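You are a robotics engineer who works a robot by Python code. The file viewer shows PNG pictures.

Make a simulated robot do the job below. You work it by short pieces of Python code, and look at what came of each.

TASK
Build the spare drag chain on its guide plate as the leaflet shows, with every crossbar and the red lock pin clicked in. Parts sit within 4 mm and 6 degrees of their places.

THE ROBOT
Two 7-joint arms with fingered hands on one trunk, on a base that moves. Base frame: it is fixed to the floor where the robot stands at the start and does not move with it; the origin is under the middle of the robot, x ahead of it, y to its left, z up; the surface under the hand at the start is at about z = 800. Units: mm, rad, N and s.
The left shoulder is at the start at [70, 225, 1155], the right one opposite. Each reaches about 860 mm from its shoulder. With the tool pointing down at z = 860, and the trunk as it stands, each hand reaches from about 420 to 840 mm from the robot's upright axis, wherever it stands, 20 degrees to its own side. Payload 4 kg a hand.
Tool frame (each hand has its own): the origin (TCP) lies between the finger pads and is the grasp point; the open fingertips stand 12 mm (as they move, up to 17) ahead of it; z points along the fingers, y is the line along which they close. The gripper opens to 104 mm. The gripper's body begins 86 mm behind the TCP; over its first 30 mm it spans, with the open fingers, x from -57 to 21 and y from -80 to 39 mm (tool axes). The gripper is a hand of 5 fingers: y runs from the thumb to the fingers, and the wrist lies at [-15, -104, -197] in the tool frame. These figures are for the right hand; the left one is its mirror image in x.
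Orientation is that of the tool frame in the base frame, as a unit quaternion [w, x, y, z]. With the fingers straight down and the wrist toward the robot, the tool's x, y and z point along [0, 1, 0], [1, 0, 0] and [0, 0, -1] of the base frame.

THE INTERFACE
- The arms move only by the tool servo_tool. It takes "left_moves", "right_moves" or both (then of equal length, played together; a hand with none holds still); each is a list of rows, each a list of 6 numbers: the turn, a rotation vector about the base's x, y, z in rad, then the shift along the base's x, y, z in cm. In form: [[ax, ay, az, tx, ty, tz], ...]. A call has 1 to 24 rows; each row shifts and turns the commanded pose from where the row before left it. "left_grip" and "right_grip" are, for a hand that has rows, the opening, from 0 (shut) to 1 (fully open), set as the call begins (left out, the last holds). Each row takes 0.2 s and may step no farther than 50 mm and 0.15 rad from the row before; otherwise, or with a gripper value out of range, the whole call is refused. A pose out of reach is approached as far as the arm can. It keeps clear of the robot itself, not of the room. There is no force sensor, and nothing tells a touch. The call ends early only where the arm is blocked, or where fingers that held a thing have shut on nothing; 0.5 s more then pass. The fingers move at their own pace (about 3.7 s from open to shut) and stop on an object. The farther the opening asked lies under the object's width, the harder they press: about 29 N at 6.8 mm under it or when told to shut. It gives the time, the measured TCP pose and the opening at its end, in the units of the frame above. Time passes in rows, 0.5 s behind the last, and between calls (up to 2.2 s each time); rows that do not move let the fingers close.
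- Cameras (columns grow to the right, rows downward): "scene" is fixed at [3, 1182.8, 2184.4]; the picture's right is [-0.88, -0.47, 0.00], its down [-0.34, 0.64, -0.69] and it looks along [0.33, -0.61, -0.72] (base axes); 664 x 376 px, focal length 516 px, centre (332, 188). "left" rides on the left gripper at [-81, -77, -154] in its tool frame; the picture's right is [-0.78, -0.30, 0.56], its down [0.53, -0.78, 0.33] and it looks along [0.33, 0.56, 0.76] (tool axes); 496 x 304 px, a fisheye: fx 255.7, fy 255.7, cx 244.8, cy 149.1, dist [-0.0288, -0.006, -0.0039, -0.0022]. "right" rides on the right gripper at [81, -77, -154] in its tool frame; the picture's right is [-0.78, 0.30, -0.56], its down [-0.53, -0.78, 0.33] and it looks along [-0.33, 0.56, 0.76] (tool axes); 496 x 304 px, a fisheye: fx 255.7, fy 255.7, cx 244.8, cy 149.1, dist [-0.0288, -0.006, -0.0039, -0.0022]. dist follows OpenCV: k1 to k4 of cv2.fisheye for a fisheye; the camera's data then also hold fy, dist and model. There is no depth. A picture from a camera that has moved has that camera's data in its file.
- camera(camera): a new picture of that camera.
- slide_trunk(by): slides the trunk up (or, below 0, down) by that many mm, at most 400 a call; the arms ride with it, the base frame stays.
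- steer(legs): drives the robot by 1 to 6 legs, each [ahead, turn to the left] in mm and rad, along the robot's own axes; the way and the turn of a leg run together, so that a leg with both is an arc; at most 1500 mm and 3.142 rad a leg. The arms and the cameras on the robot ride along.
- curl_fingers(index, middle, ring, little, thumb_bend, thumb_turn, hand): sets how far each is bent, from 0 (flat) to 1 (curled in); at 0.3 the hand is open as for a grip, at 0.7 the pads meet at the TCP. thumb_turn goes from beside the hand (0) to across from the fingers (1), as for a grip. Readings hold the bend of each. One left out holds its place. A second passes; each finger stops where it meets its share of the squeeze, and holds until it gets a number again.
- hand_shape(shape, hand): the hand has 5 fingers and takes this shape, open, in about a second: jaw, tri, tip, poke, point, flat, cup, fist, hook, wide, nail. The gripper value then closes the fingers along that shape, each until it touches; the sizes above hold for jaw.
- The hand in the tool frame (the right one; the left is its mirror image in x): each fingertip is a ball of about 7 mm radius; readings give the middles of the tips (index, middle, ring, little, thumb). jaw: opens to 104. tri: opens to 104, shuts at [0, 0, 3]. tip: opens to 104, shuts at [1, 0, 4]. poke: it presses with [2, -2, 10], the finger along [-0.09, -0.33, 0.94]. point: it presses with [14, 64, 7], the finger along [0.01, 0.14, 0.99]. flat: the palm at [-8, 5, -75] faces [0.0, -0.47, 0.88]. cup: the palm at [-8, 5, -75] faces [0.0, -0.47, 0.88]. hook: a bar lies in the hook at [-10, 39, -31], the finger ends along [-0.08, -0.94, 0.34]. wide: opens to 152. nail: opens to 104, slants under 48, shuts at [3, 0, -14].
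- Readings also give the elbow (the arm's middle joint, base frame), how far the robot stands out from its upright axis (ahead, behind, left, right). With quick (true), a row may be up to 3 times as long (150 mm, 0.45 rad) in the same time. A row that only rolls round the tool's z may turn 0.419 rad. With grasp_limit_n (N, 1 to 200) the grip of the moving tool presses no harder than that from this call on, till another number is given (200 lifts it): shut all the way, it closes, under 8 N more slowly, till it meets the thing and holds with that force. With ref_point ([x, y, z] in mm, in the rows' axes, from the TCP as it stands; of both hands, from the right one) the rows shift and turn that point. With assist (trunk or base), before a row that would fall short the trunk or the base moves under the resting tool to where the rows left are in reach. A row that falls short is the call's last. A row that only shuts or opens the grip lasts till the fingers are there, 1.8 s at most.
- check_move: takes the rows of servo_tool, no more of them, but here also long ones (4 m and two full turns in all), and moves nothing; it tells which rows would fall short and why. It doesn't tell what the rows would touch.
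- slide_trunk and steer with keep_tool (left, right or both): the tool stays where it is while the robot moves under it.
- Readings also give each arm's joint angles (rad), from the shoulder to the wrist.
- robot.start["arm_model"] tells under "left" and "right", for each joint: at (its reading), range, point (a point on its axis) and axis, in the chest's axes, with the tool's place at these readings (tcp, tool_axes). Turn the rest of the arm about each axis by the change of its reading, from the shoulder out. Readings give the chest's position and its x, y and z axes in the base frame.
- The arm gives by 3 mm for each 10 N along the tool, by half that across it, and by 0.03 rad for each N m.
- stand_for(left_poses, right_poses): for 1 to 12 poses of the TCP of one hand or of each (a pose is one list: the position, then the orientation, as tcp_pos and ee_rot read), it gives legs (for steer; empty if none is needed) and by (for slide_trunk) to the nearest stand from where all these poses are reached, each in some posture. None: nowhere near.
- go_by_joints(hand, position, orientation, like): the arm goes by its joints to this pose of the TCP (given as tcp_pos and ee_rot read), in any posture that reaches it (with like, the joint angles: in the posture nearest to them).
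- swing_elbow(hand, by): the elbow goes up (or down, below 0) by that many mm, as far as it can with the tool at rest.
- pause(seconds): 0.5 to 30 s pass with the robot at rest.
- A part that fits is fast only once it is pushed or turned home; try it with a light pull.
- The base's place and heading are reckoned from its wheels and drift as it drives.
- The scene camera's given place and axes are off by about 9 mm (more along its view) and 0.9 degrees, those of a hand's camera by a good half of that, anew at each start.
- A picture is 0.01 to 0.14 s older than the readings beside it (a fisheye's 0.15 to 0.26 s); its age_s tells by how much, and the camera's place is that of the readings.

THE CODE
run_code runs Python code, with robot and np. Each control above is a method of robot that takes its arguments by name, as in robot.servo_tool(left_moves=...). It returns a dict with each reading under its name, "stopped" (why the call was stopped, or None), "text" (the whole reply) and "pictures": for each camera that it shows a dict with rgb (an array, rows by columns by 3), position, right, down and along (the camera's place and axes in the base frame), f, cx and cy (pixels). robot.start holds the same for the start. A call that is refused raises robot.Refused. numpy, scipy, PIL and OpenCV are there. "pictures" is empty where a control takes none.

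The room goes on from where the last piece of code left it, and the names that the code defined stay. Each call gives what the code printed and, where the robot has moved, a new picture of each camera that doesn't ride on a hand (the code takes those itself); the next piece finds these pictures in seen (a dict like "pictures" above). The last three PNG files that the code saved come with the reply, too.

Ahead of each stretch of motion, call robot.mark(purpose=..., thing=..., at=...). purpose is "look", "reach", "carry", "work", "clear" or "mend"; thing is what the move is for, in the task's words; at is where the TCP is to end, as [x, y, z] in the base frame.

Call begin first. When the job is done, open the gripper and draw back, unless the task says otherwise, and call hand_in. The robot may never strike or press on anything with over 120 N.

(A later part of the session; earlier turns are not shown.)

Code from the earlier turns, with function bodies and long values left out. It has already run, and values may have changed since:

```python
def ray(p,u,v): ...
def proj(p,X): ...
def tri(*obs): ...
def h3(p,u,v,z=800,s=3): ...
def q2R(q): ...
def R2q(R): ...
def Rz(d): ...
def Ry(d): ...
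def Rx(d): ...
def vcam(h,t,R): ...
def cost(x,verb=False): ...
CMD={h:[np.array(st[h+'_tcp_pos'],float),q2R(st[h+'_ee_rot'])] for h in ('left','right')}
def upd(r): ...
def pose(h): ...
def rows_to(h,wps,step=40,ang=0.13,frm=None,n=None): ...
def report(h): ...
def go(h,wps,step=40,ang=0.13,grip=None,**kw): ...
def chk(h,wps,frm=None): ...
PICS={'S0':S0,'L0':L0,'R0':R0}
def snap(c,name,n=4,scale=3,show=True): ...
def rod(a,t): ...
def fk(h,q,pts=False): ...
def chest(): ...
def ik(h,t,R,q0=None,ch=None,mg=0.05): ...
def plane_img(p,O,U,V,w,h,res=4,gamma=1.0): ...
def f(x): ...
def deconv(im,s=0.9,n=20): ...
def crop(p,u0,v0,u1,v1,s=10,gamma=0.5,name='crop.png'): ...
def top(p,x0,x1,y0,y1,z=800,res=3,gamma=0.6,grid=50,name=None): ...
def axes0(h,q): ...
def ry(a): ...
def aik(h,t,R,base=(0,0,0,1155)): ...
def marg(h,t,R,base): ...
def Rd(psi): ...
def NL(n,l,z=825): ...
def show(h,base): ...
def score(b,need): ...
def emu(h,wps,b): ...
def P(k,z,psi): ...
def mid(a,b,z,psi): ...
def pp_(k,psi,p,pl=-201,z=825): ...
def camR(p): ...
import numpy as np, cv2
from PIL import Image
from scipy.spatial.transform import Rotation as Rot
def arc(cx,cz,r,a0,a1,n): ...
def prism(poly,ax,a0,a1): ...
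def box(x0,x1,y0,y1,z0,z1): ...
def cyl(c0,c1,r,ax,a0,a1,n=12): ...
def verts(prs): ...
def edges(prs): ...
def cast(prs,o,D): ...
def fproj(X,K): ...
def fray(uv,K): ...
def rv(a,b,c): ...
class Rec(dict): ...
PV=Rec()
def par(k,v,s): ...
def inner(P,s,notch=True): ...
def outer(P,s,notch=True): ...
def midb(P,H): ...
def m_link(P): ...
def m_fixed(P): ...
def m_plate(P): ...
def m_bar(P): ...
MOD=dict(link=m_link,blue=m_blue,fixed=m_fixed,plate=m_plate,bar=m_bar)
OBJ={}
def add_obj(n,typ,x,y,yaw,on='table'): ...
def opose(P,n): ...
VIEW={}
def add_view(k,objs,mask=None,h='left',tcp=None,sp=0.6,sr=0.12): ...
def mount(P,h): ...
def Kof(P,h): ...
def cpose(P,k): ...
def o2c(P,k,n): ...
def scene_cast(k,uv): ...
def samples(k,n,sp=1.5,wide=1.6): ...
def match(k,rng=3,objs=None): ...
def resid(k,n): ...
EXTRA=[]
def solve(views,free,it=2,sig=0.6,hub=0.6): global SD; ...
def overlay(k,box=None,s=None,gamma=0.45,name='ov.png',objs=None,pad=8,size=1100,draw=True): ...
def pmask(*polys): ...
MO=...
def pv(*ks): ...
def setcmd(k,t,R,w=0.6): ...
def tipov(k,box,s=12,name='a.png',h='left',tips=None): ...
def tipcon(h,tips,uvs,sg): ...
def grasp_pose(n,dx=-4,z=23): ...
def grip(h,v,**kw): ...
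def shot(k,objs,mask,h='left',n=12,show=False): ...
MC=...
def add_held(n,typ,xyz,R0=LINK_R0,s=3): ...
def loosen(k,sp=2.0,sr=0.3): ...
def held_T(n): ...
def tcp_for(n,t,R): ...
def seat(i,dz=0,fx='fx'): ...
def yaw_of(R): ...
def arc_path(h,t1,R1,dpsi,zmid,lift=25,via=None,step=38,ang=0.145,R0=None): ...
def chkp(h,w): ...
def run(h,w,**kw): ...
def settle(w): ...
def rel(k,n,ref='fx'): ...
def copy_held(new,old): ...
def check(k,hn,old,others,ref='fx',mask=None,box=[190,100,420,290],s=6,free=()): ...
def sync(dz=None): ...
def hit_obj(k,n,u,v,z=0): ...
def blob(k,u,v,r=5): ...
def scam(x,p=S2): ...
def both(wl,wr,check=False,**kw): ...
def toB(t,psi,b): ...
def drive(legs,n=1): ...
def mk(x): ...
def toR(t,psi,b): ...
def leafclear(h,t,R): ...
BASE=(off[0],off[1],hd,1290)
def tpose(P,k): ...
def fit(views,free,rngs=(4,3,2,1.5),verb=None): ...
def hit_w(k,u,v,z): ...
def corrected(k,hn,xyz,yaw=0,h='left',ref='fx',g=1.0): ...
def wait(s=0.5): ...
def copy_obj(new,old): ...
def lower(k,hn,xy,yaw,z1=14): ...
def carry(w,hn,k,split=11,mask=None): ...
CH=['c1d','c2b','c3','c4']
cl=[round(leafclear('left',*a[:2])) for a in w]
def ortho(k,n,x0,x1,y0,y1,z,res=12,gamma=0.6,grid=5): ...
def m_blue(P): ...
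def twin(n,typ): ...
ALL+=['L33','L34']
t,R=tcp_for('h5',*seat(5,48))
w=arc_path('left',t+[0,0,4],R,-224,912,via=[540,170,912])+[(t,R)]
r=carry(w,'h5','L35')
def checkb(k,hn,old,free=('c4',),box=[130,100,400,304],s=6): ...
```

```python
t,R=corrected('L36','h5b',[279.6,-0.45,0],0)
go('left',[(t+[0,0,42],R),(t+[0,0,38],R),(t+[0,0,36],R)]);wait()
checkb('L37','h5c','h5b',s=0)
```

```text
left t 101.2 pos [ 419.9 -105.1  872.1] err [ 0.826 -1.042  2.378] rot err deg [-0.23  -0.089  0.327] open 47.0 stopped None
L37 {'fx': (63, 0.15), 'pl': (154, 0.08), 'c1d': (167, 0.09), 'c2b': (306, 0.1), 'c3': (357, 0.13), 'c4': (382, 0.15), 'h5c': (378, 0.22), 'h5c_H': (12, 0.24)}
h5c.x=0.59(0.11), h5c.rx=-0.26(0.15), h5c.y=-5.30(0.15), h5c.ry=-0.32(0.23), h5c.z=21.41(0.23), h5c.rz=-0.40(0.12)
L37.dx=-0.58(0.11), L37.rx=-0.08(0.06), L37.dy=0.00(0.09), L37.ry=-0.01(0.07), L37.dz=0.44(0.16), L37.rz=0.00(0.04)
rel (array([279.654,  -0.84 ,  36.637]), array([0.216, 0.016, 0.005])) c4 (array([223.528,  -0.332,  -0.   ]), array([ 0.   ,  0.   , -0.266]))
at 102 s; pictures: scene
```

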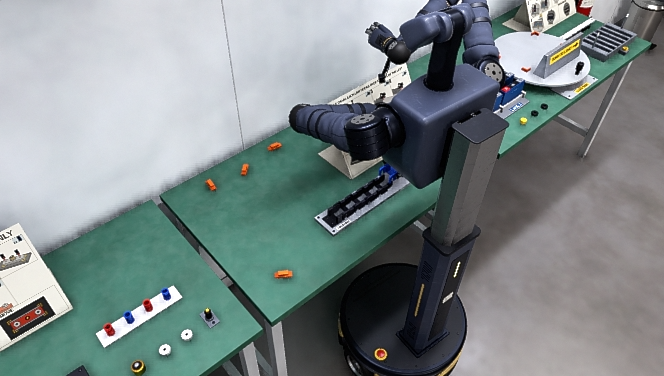

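```python
ft,fR=opose(PV,'fx');t,R=CMD['left']
go('left',[(t+fR@[0,0.3,-2],R),(t+fR@[0,0.3,-5],R),(t+fR@[0,0.35,-18],R,4.5),(t+fR@[0,0.7,-33],R,4),(t+fR@[0,0.7,-34],R)]);wait()
checkb('L38','h5d','h5c')
```

```text
left t 104.0 pos [ 419.3 -104.6  837.2] err [-0.428 -0.293  1.478] rot err deg [-0.23  -0.089  0.327] open 47.0 stopped None
L38 {'fx': (39, 0.19), 'pl': (266, 0.18), 'c1d': (154, 0.1), 'c2b': (337, 0.11), 'c3': (440, 0.15), 'c4': (424, 0.15), 'h5d': (287, 0.23), 'h5d_H': (12, 0.28)}
h5d.x=0.50(0.16), h5d.rx=0.32(0.22), h5d.y=-5.69(0.23), h5d.ry=-0.19(0.26), h5d.z=21.11(0.32), h5d.rz=-0.28(0.15)
L38.dx=-1.14(0.07), L38.rx=-0.08(0.05), L38.dy=0.27(0.06), L38.ry=0.02(0.06), L38.dz=-0.15(0.12), L38.rz=0.07(0.03)
rel (array([279.57 ,  -0.873,   2.175]), array([ 0.786, -0.12 , -0.112])) c4 (array([223.85,  -0.68,  -0.  ]), array([-0.   , -0.   , -0.497]))
at 105 s; pictures: scene, a.png
```

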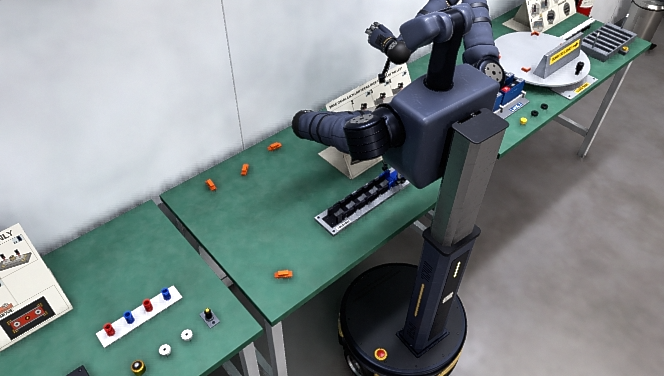

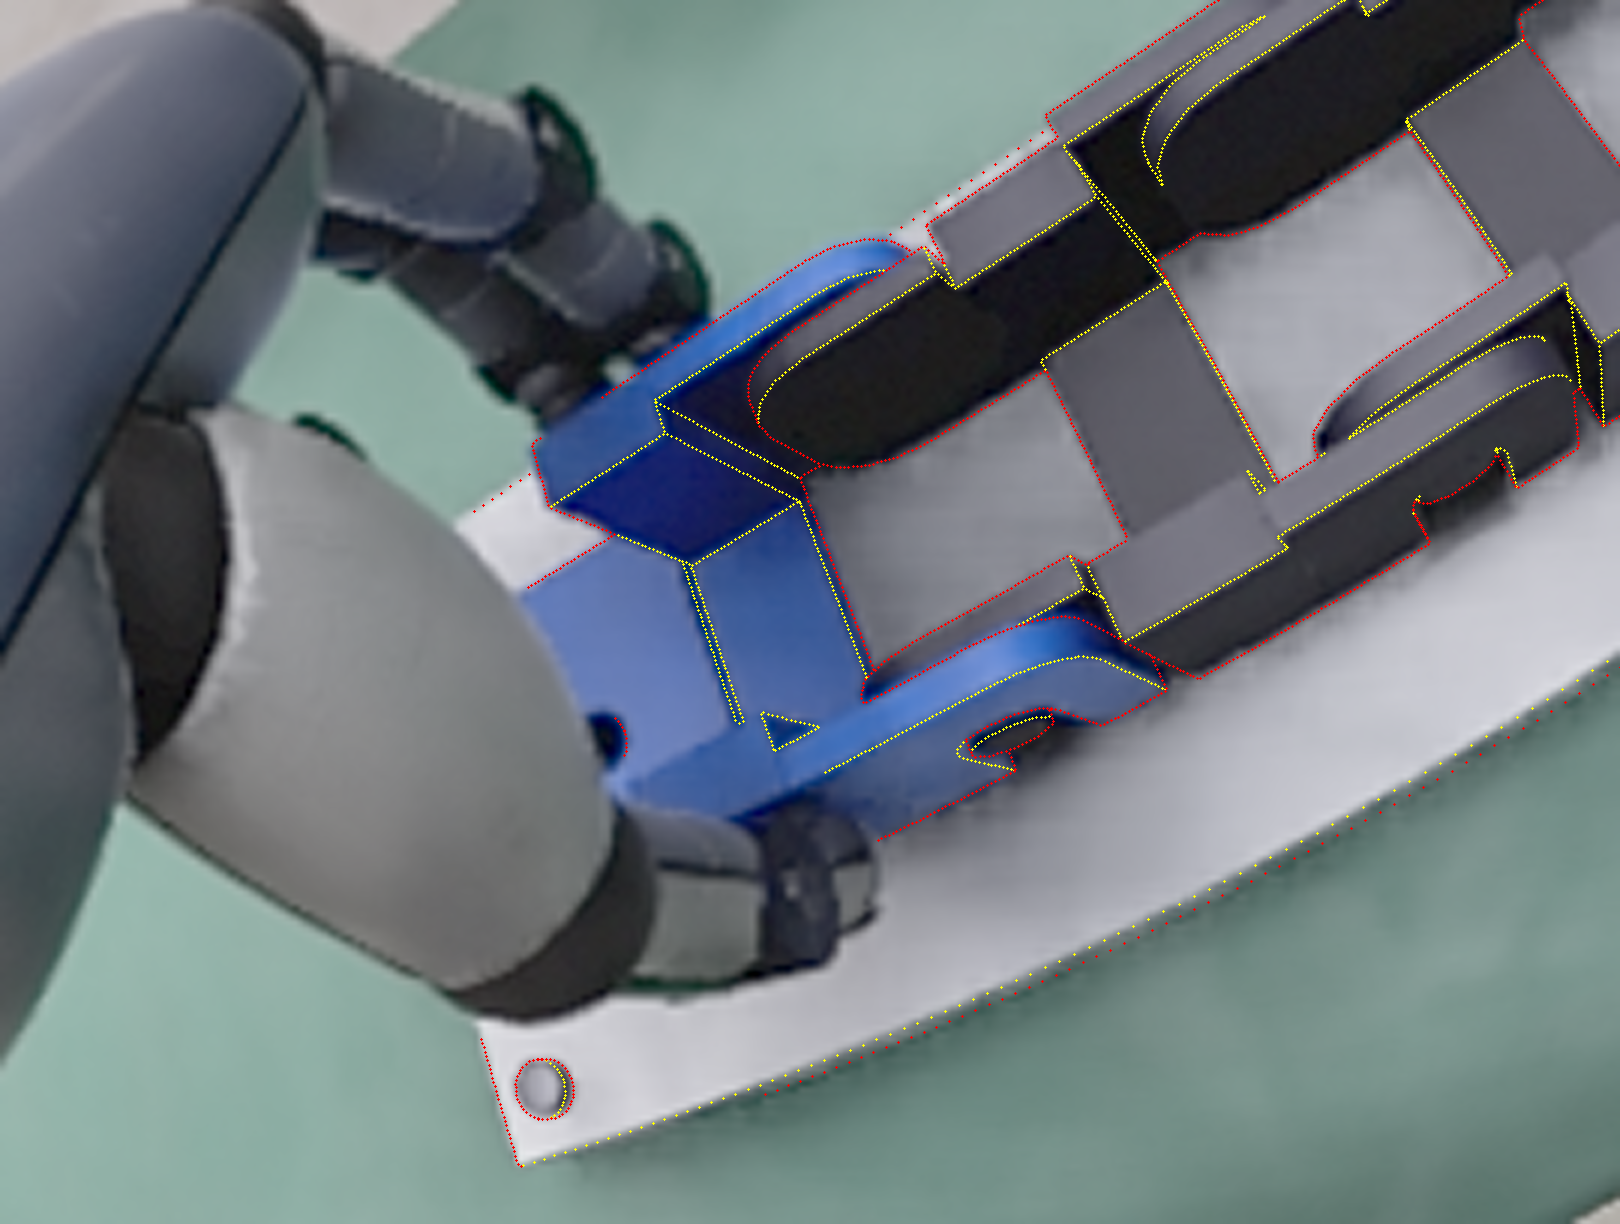

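```python
t,R=CMD['left']
go('left',[(t+fR@[0,0.9,-0.8],R),(t+fR@[0,0.9,-2.4],R),(t+fR@[0,0.9,-2.4],R)])
checkb('L39','h5e','h5d',s=0)
```

```text
left t 105.2 pos [ 419.8 -104.9  834.8] err [-0.769 -0.273  1.478] rot err deg [-0.23  -0.089  0.327] open 47.0 stopped None
L39 {'fx': (37, 0.19), 'pl': (292, 0.15), 'c1d': (158, 0.11), 'c2b': (341, 0.1), 'c3': (436, 0.14), 'c4': (420, 0.16), 'h5e': (272, 0.22), 'h5e_H': (12, 0.26)}
h5e.x=0.30(0.16), h5e.rx=0.51(0.20), h5e.y=-5.99(0.21), h5e.ry=-0.03(0.27), h5e.z=20.63(0.31), h5e.rz=-0.33(0.14)
L39.dx=-0.56(0.07), L39.rx=-0.02(0.05), L39.dy=0.03(0.06), L39.ry=0.01(0.06), L39.dz=0.95(0.12), L39.rz=0.09(0.03)
rel (array([279.414,   1.028,   1.408]), array([ 0.956, -0.299, -0.031])) c4 (array([223.901,  -0.394,  -0.   ]), array([ 0.   , -0.   , -0.126]))
at 105 s; pictures: scene
```

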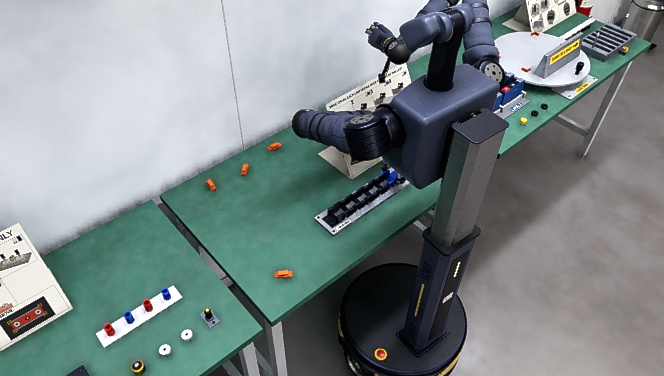

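```python
robot.mark(purpose='clear',thing='blue end piece of the chain',at=(CMD['left'][0]+[0,0,45]).tolist())
grip('left',0.78)
add_obj('c5','blue',*seat(5)[0][:2],PV['fx.a'],'plate');CH=['c1d','c2b','c3','c4','c5',twin('c5','bhole')]
shot('L40',['fx','pl']+CH,MO)
fit(['L40'],lambda q:q.split('.')[0] in('L40','c5','c4'),(3,2,1.5))
for n in CH[:5]: print(n,rel('L40',n))
overlay('L40',[130,100,400,304],6,name='a.png');
crop(PICS['L13'],150,45,195,85,24,0.7,'b.png');
```

```text
left t 106.7 pos [ 420.2 -104.8  833.8] err [-0.369 -0.173  0.478] rot err deg [-0.23  -0.089  0.327] open 83.1 stopped None
[[-9.4, 46.9, 4.0], [9.6, 47.7, 4.0], [25.2, -6.7, -56.7], [36.0, -8.1, -63.9], [-0.5, -49.2, 3.3]]
L40 {'fx': (37, 0.17), 'pl': (256, 0.16), 'c1d': (154, 0.08), 'c2b': (353, 0.13), 'c3': (424, 0.15), 'c4': (440, 0.14), 'c5': (288, 0.23)}
c1d (array([56.304,  0.7  ,  0.   ]), array([-0.   ,  0.   , -0.141]))
c2b (array([112.199,   0.332,   0.   ]), array([-0.   ,  0.   , -0.783]))
c3 (array([168.032,  -0.679,  -0.   ]), array([-0.  ,  0.  , -0.36]))
c4 (array([223.886,  -0.406,   0.   ]), array([-0.   ,  0.   , -0.143]))
c5 (array([279.817,   0.302,  -0.   ]), array([-0.   ,  0.   ,  0.054]))
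at 107 s; pictures: scene, a.png, b.png
```

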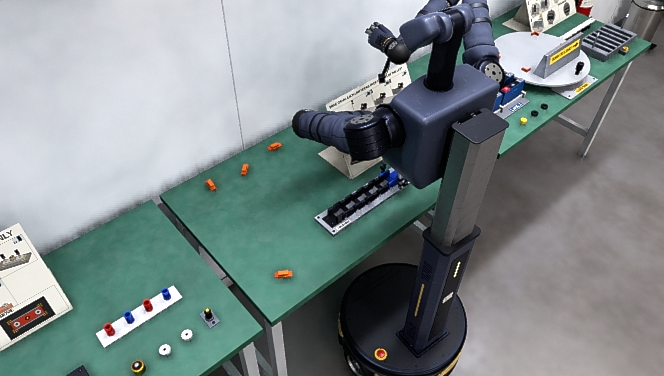

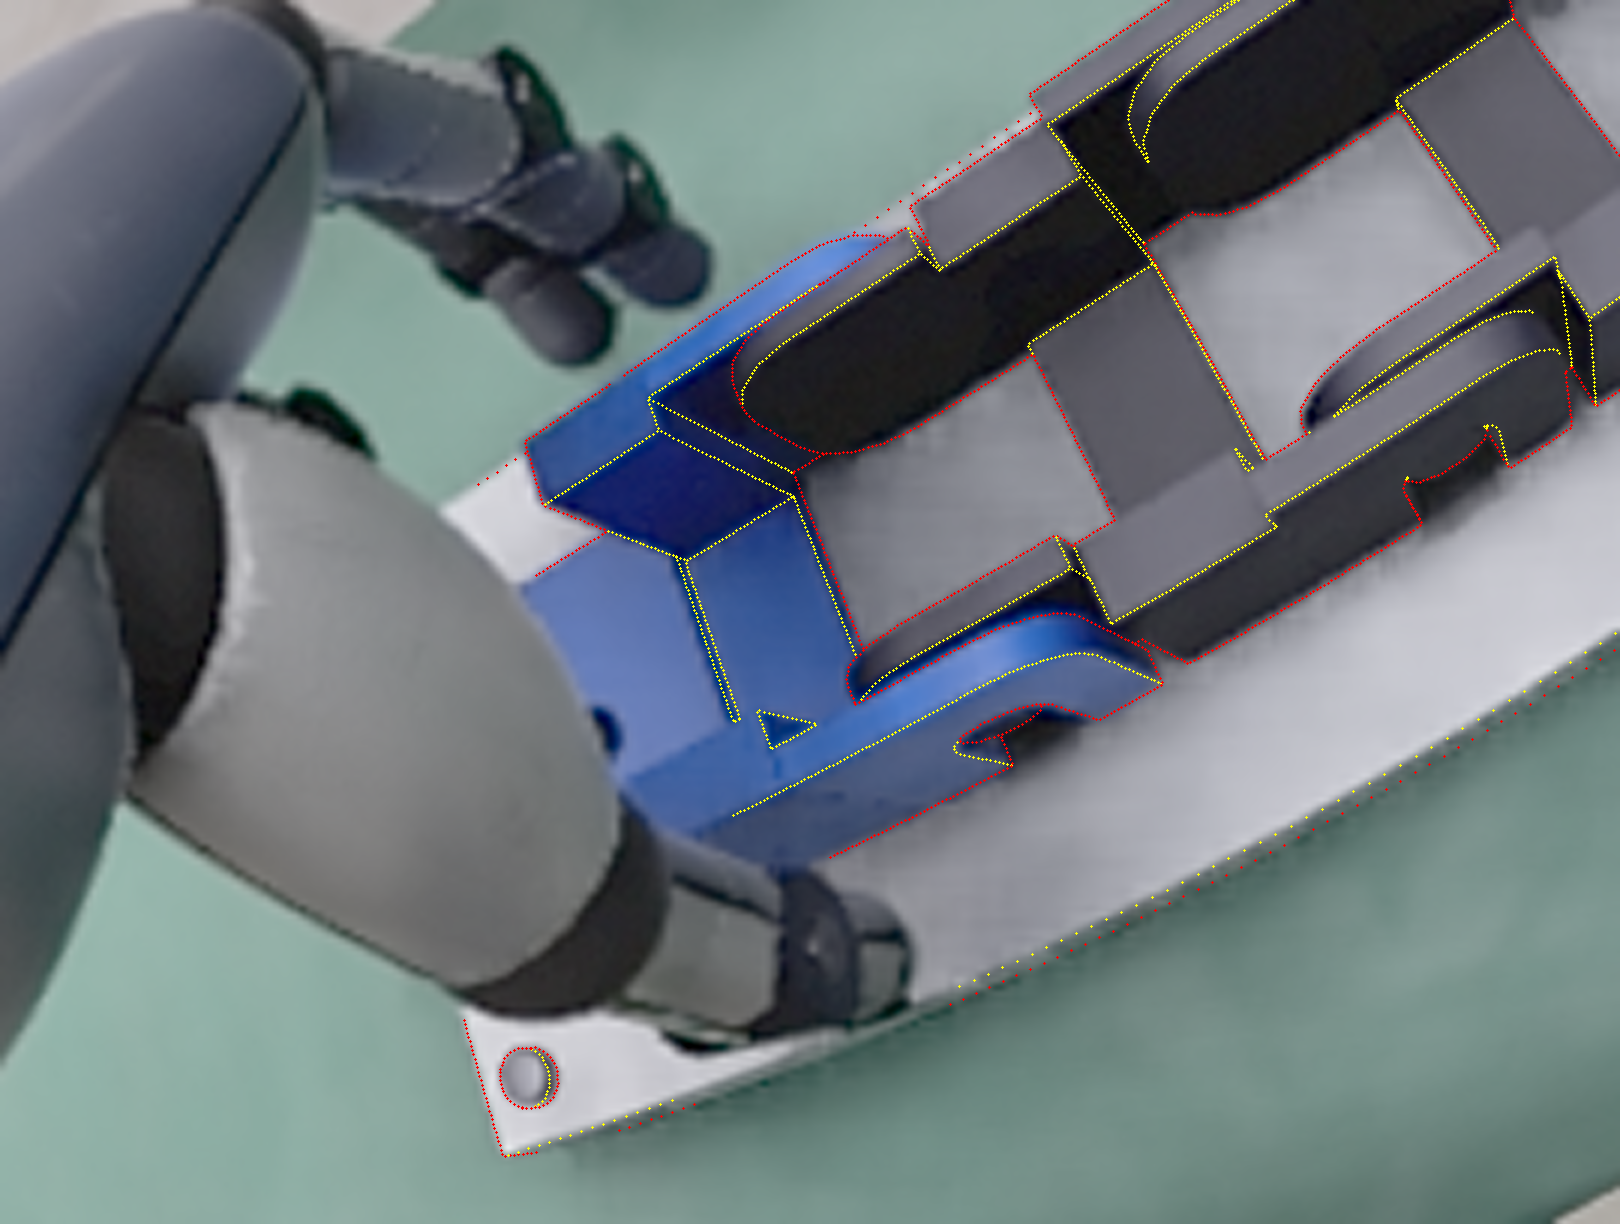

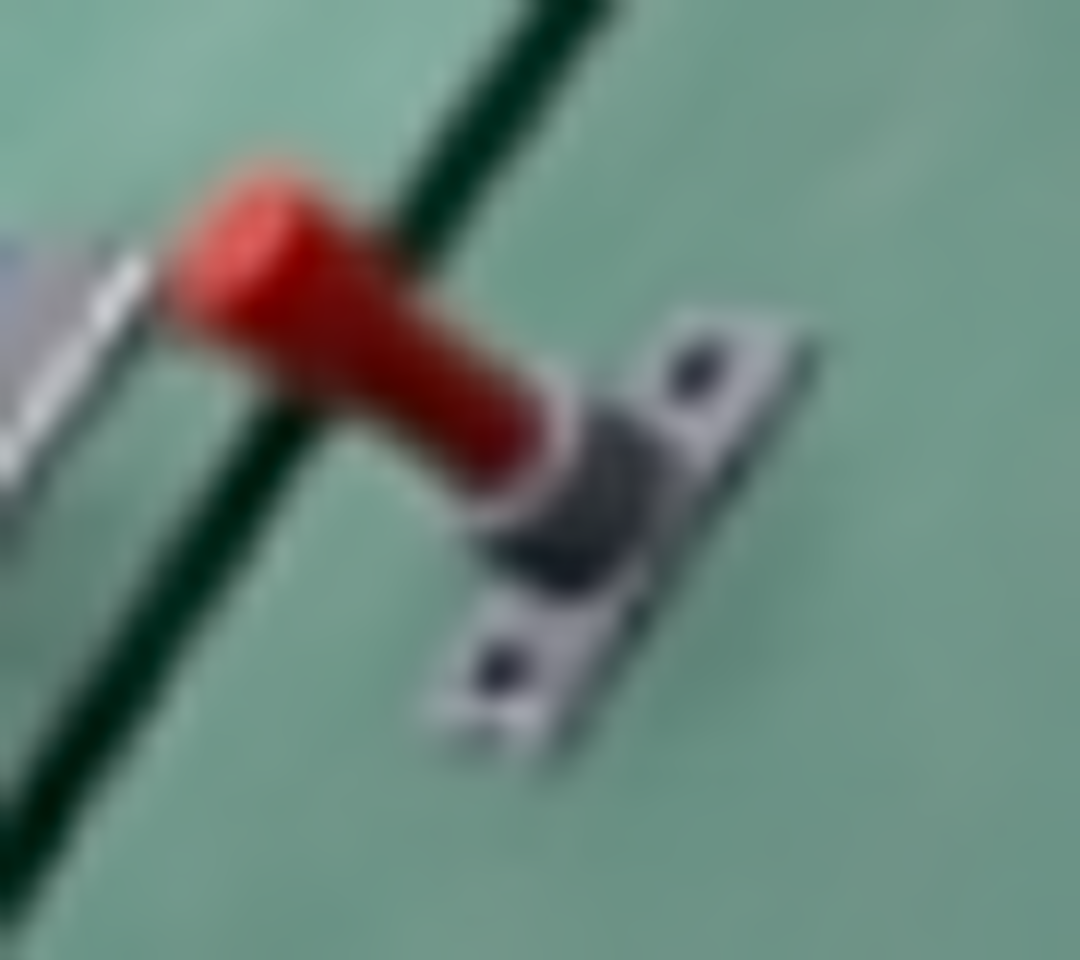

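```python
a=hit_w('L13',178.6,60.0,803);c=hit_w('L13',170.5,72.2,803);pin0=(a+c)/2;print(a,c,pin0,[hit_w('L13',159.5,54.5,z) for z in (860,865,870)])
def rob(t): return Rz(BASE[2])@np.array(t,float)+[BASE[0],BASE[1],0]
R1=Rd(-35+BASE[2]);Rc=CMD['right'][1]
wr=[(rob([475,-320,1170]),Rot.from_rotvec(0.55*Rot.from_matrix(R1@Rc.T).as_rotvec()).as_matrix()@Rc),(rob([420,-400,1120]),R1),([365,-440,990],Rd(-125)),([pin0[0]+2,pin0[1]-1,915],Rd(-190))]
r=chk('right',wr+[(np.r_[pin0[:2],850],Rd(-190)),(np.r_[pin0[:2],885],Rd(-190)),(ft+fR@[309.5,0,75],Rd(-190)),(ft+fR@[309.5,0,35],Rd(-190))])
rows,_=rows_to('right',wr,49,0.1495);t,R=CMD['right'];cl=[]
for q in rows: t=t+np.array(q[3:])*10;R=Rot.from_rotvec(q[:3]).as_matrix()@R;cl.append(round(leafclear('right',t,R)))
print(cl)
wl=arc_path('left',[530,50,890],Rd(-115),86,890,lift=28);print([round(leafclear('left',*a[:2])) for a in wl]);chkp('left',wl)
```

```text
[ 270.732 -392.642  803.   ] [ 310.442 -408.836  803.   ] [ 290.587 -400.739  803.   ] [array([ 284.284, -409.289,  860.   ]), array([ 291.3  , -398.384,  865.   ]), array([ 298.316, -387.479,  870.   ])]
right hand would fall short: row 14, 15 (row 14: the arm would meet the other arm; short by 85.0 mm and 0.0 rad; the last pose is in reach with the trunk moved by -250.0 mm; with assist the robot looks for a place from which the rows are in reach)
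right fingertips at the last pose, as now bent (base frame): [[356.0, -130.0, 845.0], [358.0, -114.0, 844.0], [361.0, -97.0, 848.0], [365.0, -82.0, 867.0], [472.0, -145.0, 846.0]]
[147, 141, 136, 132, 128, 117, 101, 86, 75, 73, 81, 89, 100, 110, 120, 127, 115, 104, 95, 92, 93, 97, 100, 99, 99, 100, 103]
[57, 66, 69, 72, 73, 73, 78, 92, 106, 90, 76, 63, 53]
13 every row is in reach
at 107 s; pictures: scene
```

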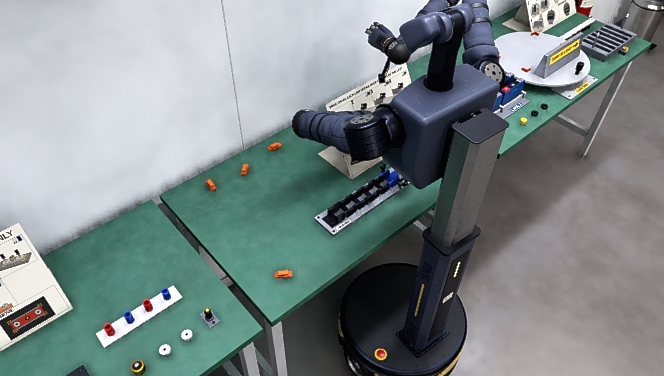

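```python
robot.mark(purpose='reach',thing='red lock pin',at=[float(pin0[0]),float(pin0[1]),850.])
r=upd(robot.hand_shape(shape='tri',hand='right'))
r=both(wl,wr,right_grip=0.5);print(r['right_joint angles'],r['right_elbow'],r['right_fingertips'],r['chest position']);wait()
MRO=pmask([(1488-x,y) for x,y in [(0,540),(150,560),(260,410),(420,320),(500,288),(560,310),(650,320),(720,370),(750,430),(690,485),(580,490),(680,640),(720,700),(850,760),(862,860),(800,865),(620,800),(470,700),(340,912),(0,912)]])
shot('R2',['fx','pl'],MRO,'right',show=True)
shot('L41',['fx','pl']+CH,MO,show=True)
```

```text
left t 113.9 pos [528.5  50.4 892.4] err [-1.5  0.4  2.4] rot err deg [-0.41  -0.261  0.29 ] open 83.1 stopped None
right t 113.9 pos [ 292.3 -402.4  915.2] err [-0.287 -0.661  0.2  ] rot err deg [-0.337 -0.133  0.022] open 51.8 stopped None
[1.524, 1.347, -2.169, 2.131, -1.604, 1.592, 0.536] [150.7, -499.4, 1273.7] [[8.1, 33.0, 4.2], [-8.4, 33.0, 3.8], [-25.4, -7.2, -54.4], [-36.6, -8.1, -61.7], [0.9, -33.3, 2.5]] [239.2, 55.0, 1291.1]
at 114 s; pictures: scene, R2.png, L41.png
```

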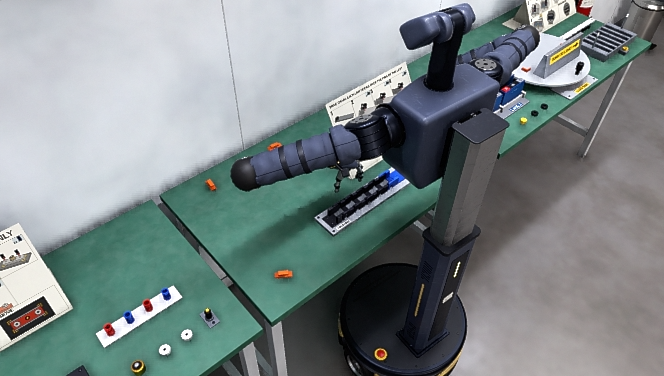

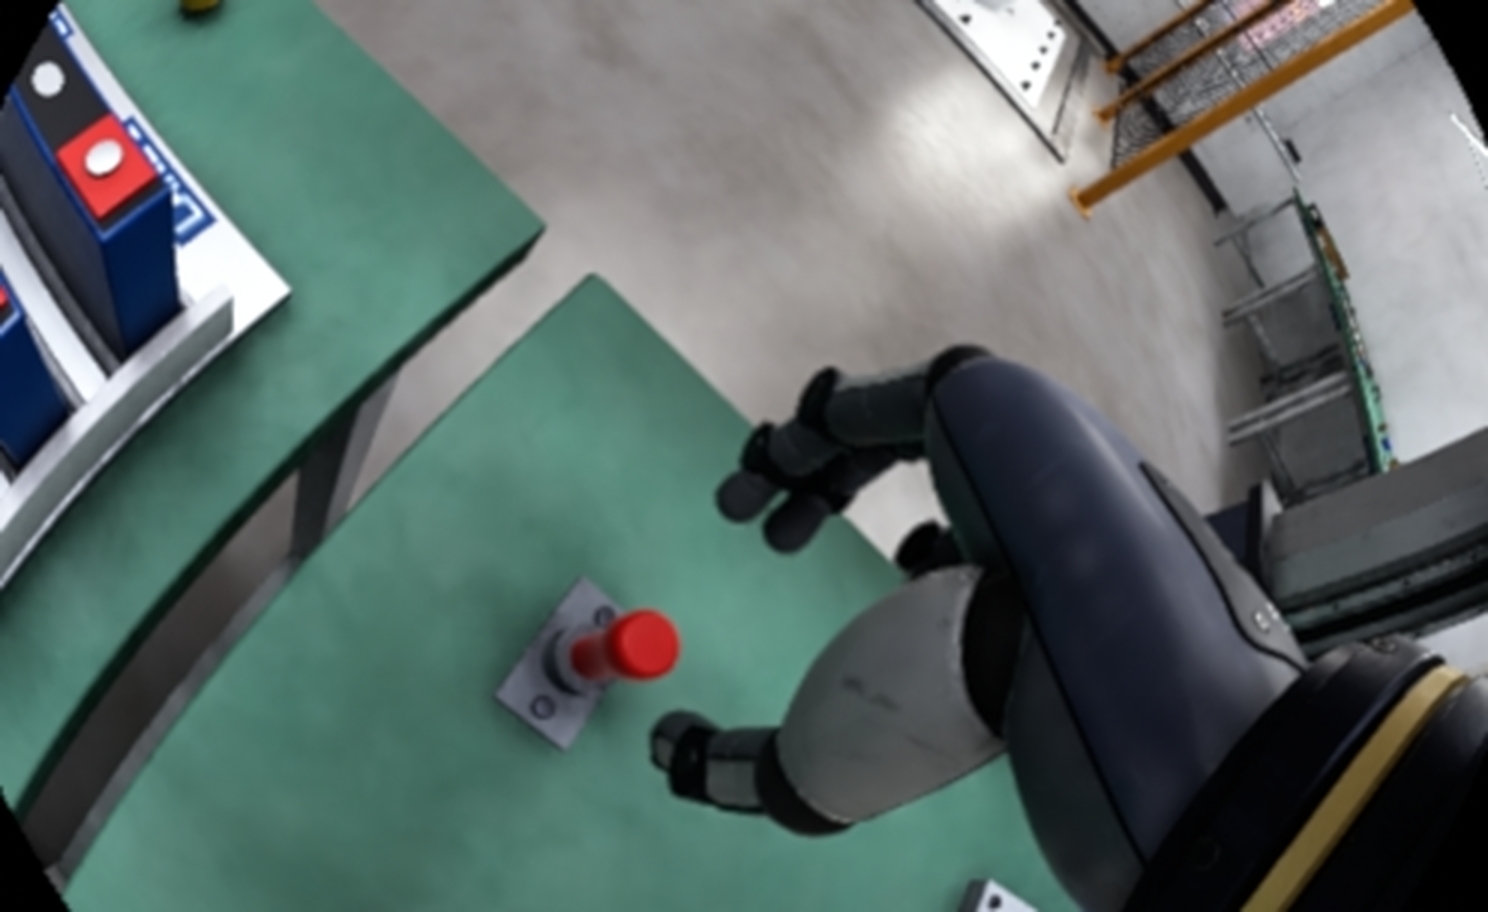

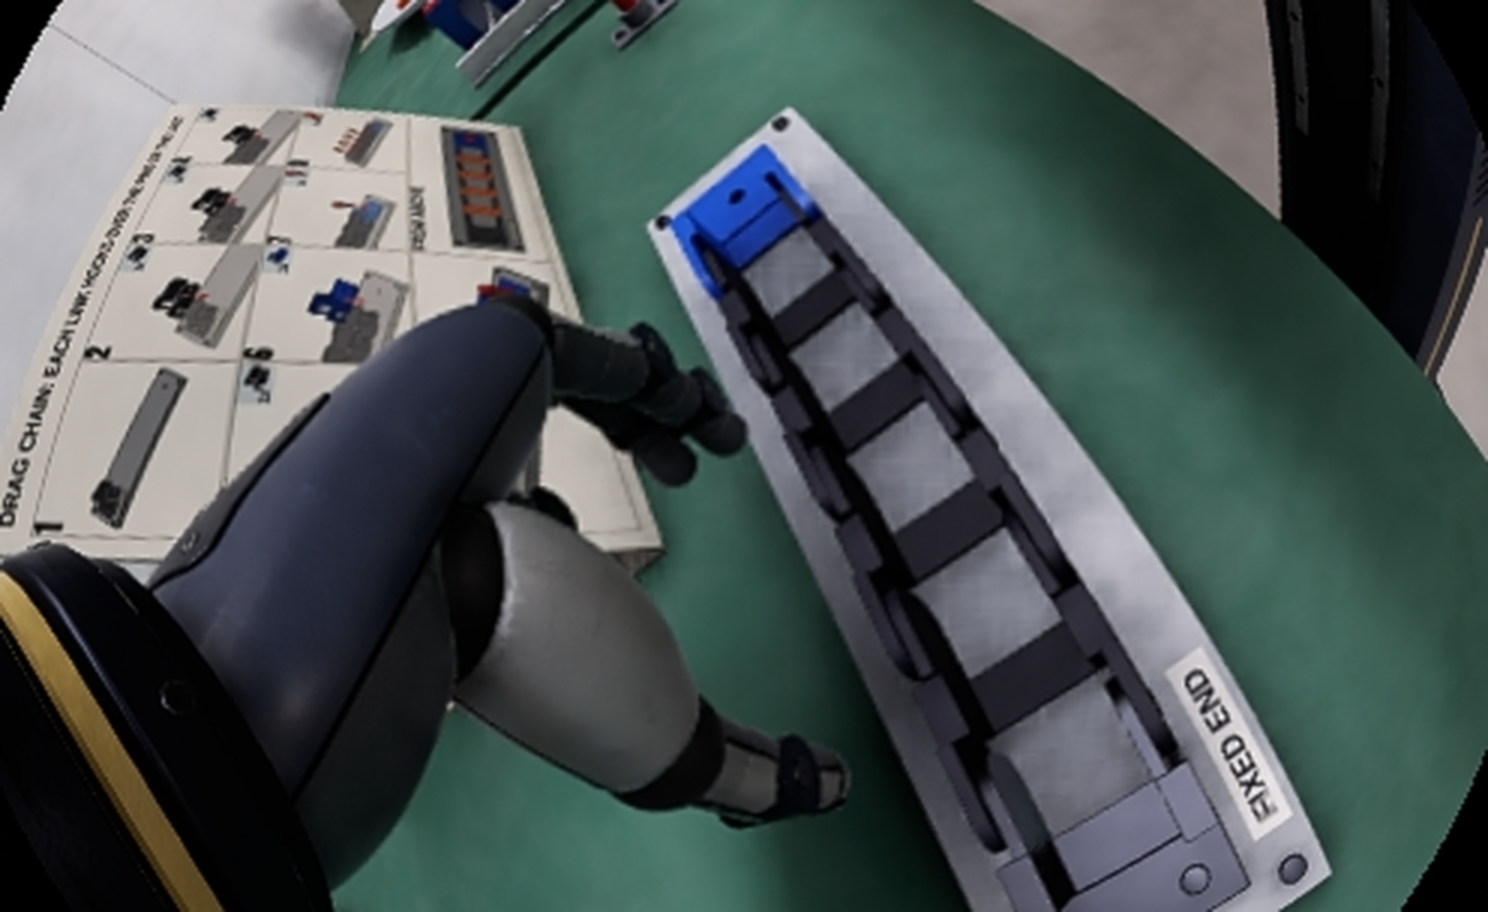

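```python
def samples(k,n,sp=1.5,wide=1.6):
    t,R,K=o2c(PV,k,n);prs=MOD[OBJ[n]['typ']](PV);V=verts(prs)@R.T+t;E=edges(prs);uv=fproj(V,K)
    L=np.linalg.norm(uv[E[:,0]]-uv[E[:,1]],axis=1);cnt=np.clip(np.floor(L/sp+0.7),0,200).astype(int)
    ei=np.repeat(np.arange(len(E)),cnt)
    if not len(ei): return None
    s=np.concatenate([(np.arange(c)+.5)/c for c in cnt if c]);i,j=E[ei,0],E[ei,1]
    X=V[i]*(1-s[:,None])+V[j]*s[:,None];u=fproj(X,K);d=fproj(X+1e-3*(V[j]-V[i]),K)-u;d/=np.linalg.norm(d,axis=1)[:,None]+1e-15;nn=np.c_[-d[:,1],d[:,0]]
    ok=(u[:,0]>3)&(u[:,0]<492)&(u[:,1]>3)&(u[:,1]<300)&(np.hypot(u[:,0]-245,u[:,1]-149)<262)&(X[:,2]>0.3*np.linalg.norm(X,axis=1))
    if VIEW[k]['mask'] is not None: ok&=VIEW[k]['mask'][np.clip(u[:,1].round().astype(int),0,303),np.clip(u[:,0].round().astype(int),0,495)]==0
    i,j,s,X,u,nn=[a[ok] for a in (i,j,s,X,u,nn)];m=len(s)
    if not m: return None
    T,N,I=scene_cast(k,np.concatenate([u+nn*o for o in (-0.08,0.08,-wide,wide)]));T=T.reshape(4,m);N=N.reshape(4,m,3);I=I.reshape(4,m)
    dist=np.linalg.norm(X,axis=1);me=VIEW[k]['objs'].index(n)
    vis=(np.minimum(np.abs(T[0]-dist),np.abs(T[1]-dist))<(2.0 if OBJ[n]['typ']=='pin' else 0.8))&((I[0]==me)|(I[1]==me))
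    col=np.array([{'link':0,'fixed':0,'holder':0,'blue':1,'plate':2,'bar':3,'pin':6}.get(OBJ[q]['typ'],5) for q in VIEW[k]['objs']]+[4])[I]
    sil=col[0]!=col[1];cre=(~sil)&((N[0]*N[1]).sum(1)<0.5)
    clean_s=(col[0]==col[2])&(col[1]==col[3]);clean_c=clean_s&((N[0]*N[2]).sum(1)>0.8)&((N[1]*N[3]).sum(1)>0.8)
    ok=vis&(sil|cre)
    return dict(i=i[ok],j=j[ok],s=s[ok],u=u[ok],n=nn[ok],sil=sil[ok],good=((sil&clean_s)|(cre&clean_c))[ok])
def cy2(r,z0,z1,x=0,y=0): return prism(arc(x,y,r*1.006,0,360,21)[:-1],2,z0,z1)
PIND=dict(qr=8,qR=10.5,qh=36,qH=48,qs=3.7,qL=15,kl=32,kw=15,kt=3,kr=11,kh=18,ks=21.5)
for k,v in PIND.items(): par(k,v,3)
MOD['pin']=lambda P:[cy2(P['qr'],0,P['qh']),cy2(P['qR'],P['qh'],P['qH']),cy2(P['qs'],-P['qL'],0)]
MOD['holder']=lambda P:[box(-P['kl'],P['kl'],-P['kw'],P['kw'],0,P['kt']),cy2(P['kr'],P['kt'],P['kh'])]
add_obj('ho','holder',290.6,-400,-21);add_obj('pn','pin',290.6,-400,0,'holder')
def opose(P,n):
    o=OBJ[n];k=o['pn']
    if o['on']=='free':
        return np.array([P[k+'.x'],P[k+'.y'],P[k+'.z']]),rv(0,0,P[k+'.a'])@rv(P[k+'.rx'],P[k+'.ry'],0)
    return np.array([P[k+'.x'],P[k+'.y'],P['zt']+(P['pt'] if o['on']=='plate' else P['kh'] if o['on']=='holder' else 0)]),rv(0,0,P[k+'.a'])
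for k in ('R2','L13','L41'): VIEW[k]['objs']+=['ho','pn']
overlay('R2',[155,180,240,260],12,name='a.png',gamma=0.7);tipov('R2',[200,120,300,280],8,'b.png','right');overlay('L13',[150,45,195,85],20,name='c.png',gamma=0.7);
```

```text
at 114 s; pictures: a.png, b.png, c.png
```

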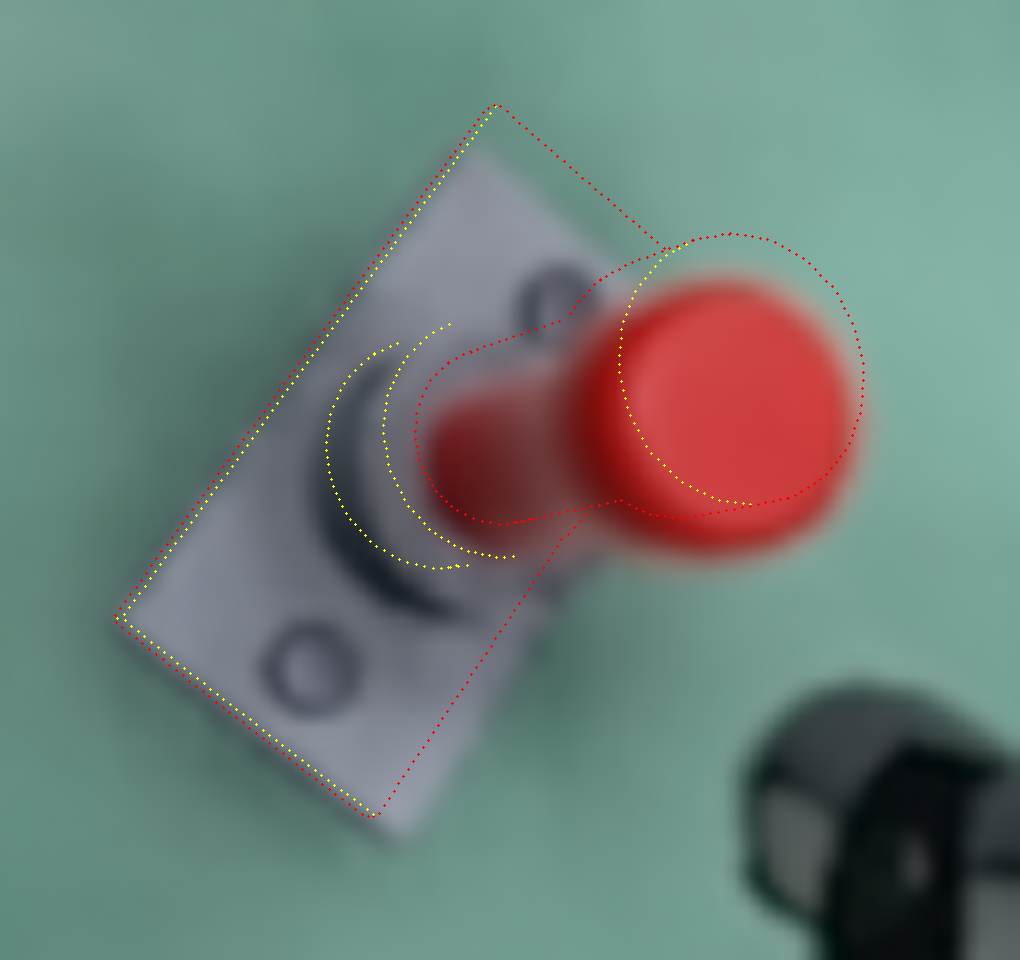

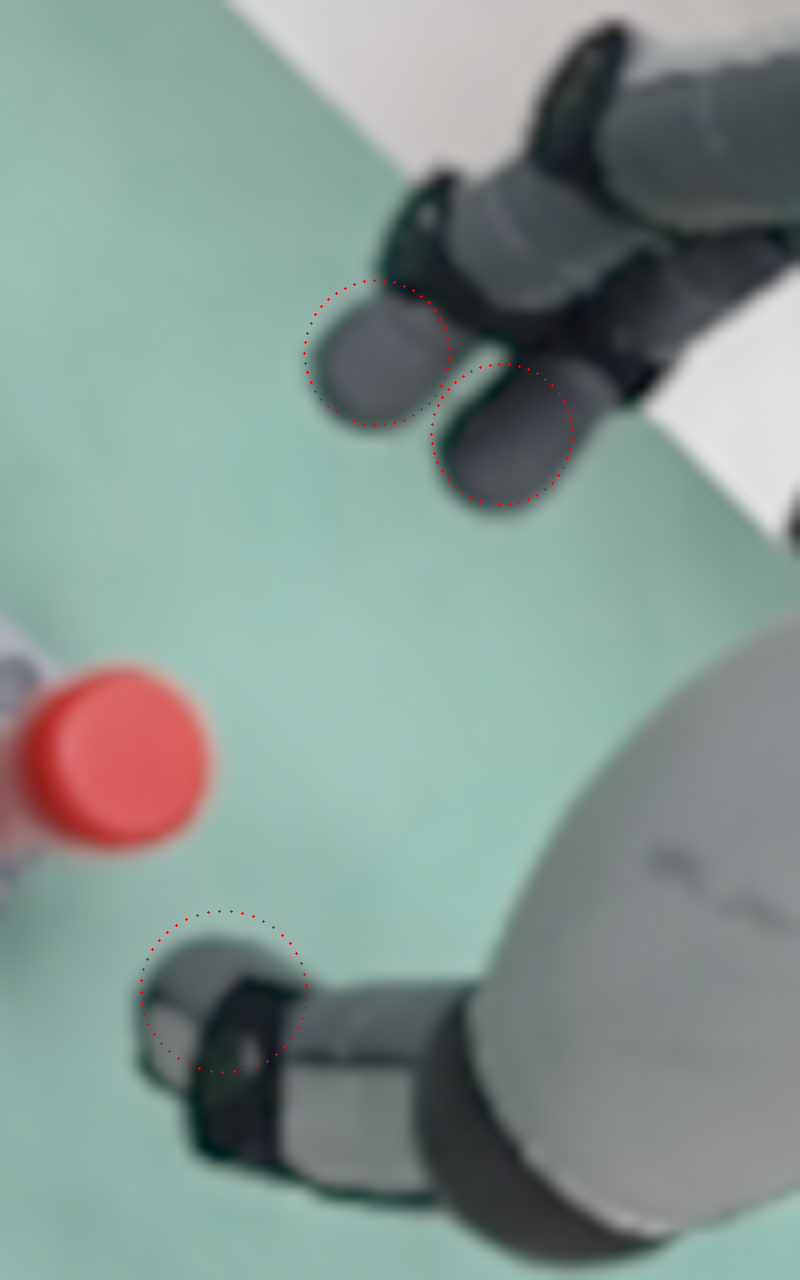

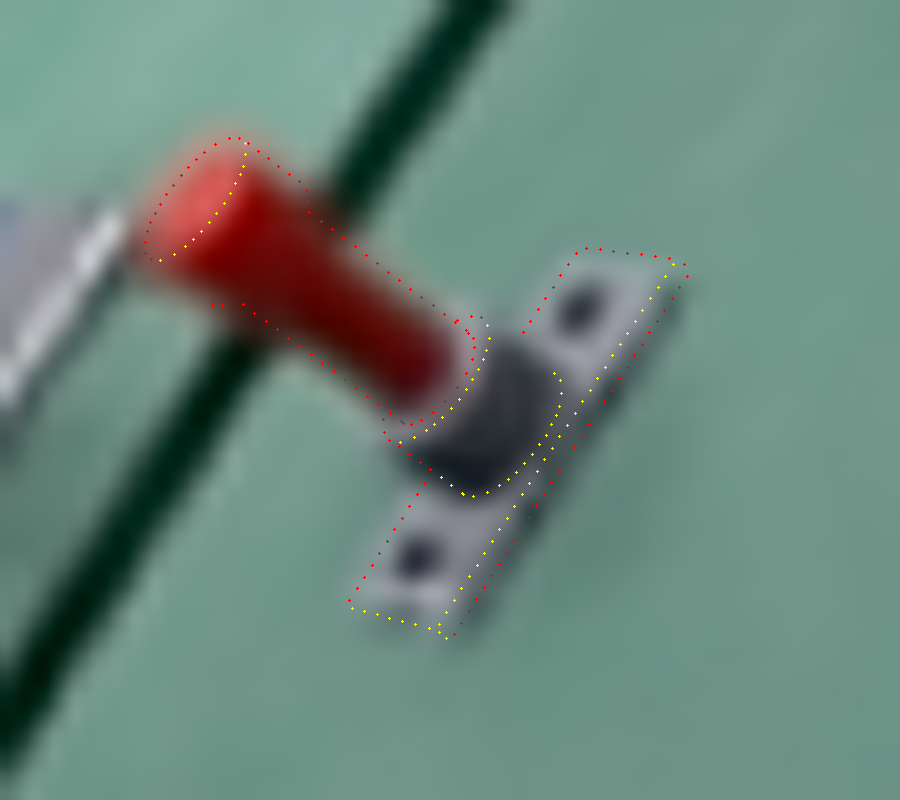

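```python
EXTRA.append(tipcon('right',[(8.3,33,4.1),(-8.5,33,3.9),(0.3,-33.3,2.8)],[(246.1,165.5),(262,176.4),(226.8,246)],[1,1,2]))
loosen('R2',1.2,0.25);loosen('L41',1,0.25)
fit(['L41'],lambda q:q.split('.')[0] in('L41',),(4,3,2))
fit(['R2'],lambda q:q in('R2.dx','R2.dy'),(6,5,4,3,2))
ALL+=['L40','L41','R2']
fit(ALL,lambda k:True,(3,2,1.5),verb=['L41','R2']);pv(*PIND);pv('right_');pv('pn.','ho.','zt','fx.');pv('R2.','L41.');print(EXTRA[1]())
for n in CH[:5]: print(n,rel('L41',n))
def in_tool(k,n):
    t,R=tpose(PV,k);a,A=opose(PV,n);return R.T@(a-t)
print(in_tool('R2','pn'))
overlay('R2',[155,180,240,260],12,name='a.png',gamma=0.7);
```

```text
L41 {'fx': (295, 0.22), 'pl': (388, 0.11), 'c1d': (303, 0.17), 'c2b': (259, 0.16), 'c3': (228, 0.16), 'c4': (208, 0.19), 'c5': (160, 0.16), 'c5_H': (24, 0.26), 'ho': (27, 0.68)}
R2 {'fx': (7, 0.36), 'pl': (20, 0.81), 'ho': (103, 0.92), 'pn': (91, 0.8)}
L41 {'fx': (294, 0.22), 'pl': (388, 0.11), 'c1d': (300, 0.16), 'c2b': (259, 0.14), 'c3': (221, 0.16), 'c4': (200, 0.2), 'c5': (156, 0.15), 'c5_H': (24, 0.19), 'ho': (25, 0.5)}
R2 {'fx': (7, 0.16), 'pl': (20, 0.49), 'ho': (126, 0.17), 'pn': (80, 0.18)}
qr=7.12(0.22), qR=10.21(0.15), qh=38.42(1.04), qH=46.85(0.72), qs=3.70(3.00), qL=15.00(3.00), kl=29.41(0.31), kw=15.95(0.27), kt=3.04(0.94), kr=13.09(0.25), kh=18.49(0.75), ks=21.50(3.00)
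right_mx=3.00(0.76), right_rx=0.09(0.15), right_my=5.00(0.75), right_ry=-0.03(0.15), right_mz=-3.16(0.89), right_rz=-0.64(0.13), right_f=255.65(0.28), right_cx=244.78(0.37), right_cy=149.34(0.36), right_k=0.00(0.00)
zt=799.79(0.71), fx.x=524.32(0.30), fx.y=154.45(0.29), fx.a=-110.81(0.06), ho.x=291.25(0.79), ho.y=-400.32(0.86), ho.a=-20.87(0.45), pn.x=291.90(0.77), pn.y=-400.58(0.88), pn.a=0.71(5.37)
R2.dx=-0.76(0.85), R2.rx=0.13(0.19), R2.dy=-1.13(1.02), R2.ry=0.02(0.21), R2.dz=0.40(0.99), R2.rz=0.04(0.16), L41.dx=-0.24(0.36), L41.rx=0.07(0.06), L41.dy=-0.52(0.35), L41.ry=-0.21(0.09), L41.dz=0.06(0.24), L41.rz=0.02(0.05)
[ 0.293 -0.001  0.092 -0.521  0.461 -0.128]
c1d (array([56.482,  0.754,  0.   ]), array([ 0.   , -0.   , -0.126]))
c2b (array([112.31 ,   0.372,   0.   ]), array([ 0.   , -0.   , -0.779]))
c3 (array([167.994,  -0.577,   0.   ]), array([ 0.   , -0.   , -0.232]))
c4 (array([223.641,  -0.271,   0.   ]), array([ 0.   , -0.   , -0.131]))
c5 (array([279.463,   0.389,   0.   ]), array([ 0.   , -0.   ,  0.005]))
[-1.984  0.259 97.012]
at 114 s; pictures: a.png
```

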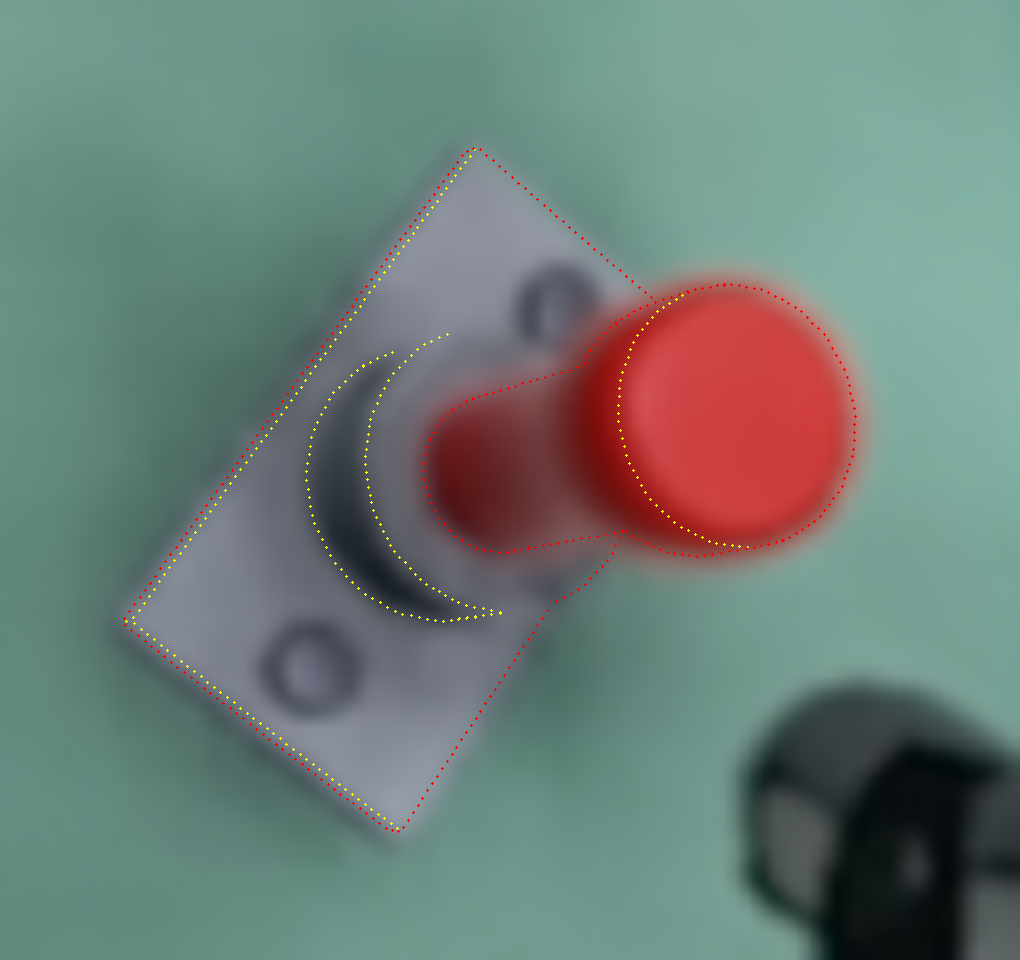

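```python
t,R=CMD['right'];t=t+R@[-1.9,-0.6,0];t[2]=850
robot.mark(purpose='reach',thing='red lock pin',at=t.tolist())
r=go('right',[(t+[0,0,42],R),(t+[0,0,20],R),(t+[0,0,5],R),(t,R),(t,R)])
MR2=pmask([(715,500),(750,425),(830,365),(980,340),(1150,430),(1300,640),(1400,630),(1488,670),(1488,912),(1070,912),(1000,750),(820,840),(670,800),(645,740),(680,708),(775,725),(810,640),(900,560),(910,470),(830,530),(785,555)])
shot('R3',['ho','pn'],MR2,'right',show=True);loosen('R3',1.2,0.25)
fit(['R3'],lambda q:q.split('.')[0]=='R3',(4,3,2));ALL.append('R3');fit(ALL,lambda k:True,(2,1.5));pv(*PIND);pv('R3.','pn.');print(in_tool('R3','pn'))
overlay('R3',[185,140,305,280],8,name='a.png',gamma=0.7);
```

```text
right t 115.6 pos [ 293.2 -402.1  850.8] err [-0.308 -2.128  0.8  ] rot err deg [-0.249 -0.06   0.183] open 51.8 stopped None
R3 {'ho': (134, 0.17), 'pn': (122, 0.26)}
R3 {'ho': (136, 0.15), 'pn': (119, 0.18)}
qr=7.20(0.13), qR=10.35(0.10), qh=37.68(0.73), qH=46.48(0.47), qs=3.70(3.00), qL=15.00(3.00), kl=29.12(0.26), kw=15.90(0.22), kt=4.23(0.79), kr=13.12(0.16), kh=18.32(0.62), ks=21.50(3.00)
pn.x=291.94(0.68), pn.y=-400.20(0.75), pn.a=0.62(3.23), R3.dx=-0.72(0.70), R3.rx=-0.04(0.21), R3.dy=-0.57(0.78), R3.ry=-0.06(0.18), R3.dz=0.17(0.81), R3.rz=0.03(0.23)
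[-0.878  0.916 32.259]
at 116 s; pictures: scene, R3.png, a.png
```

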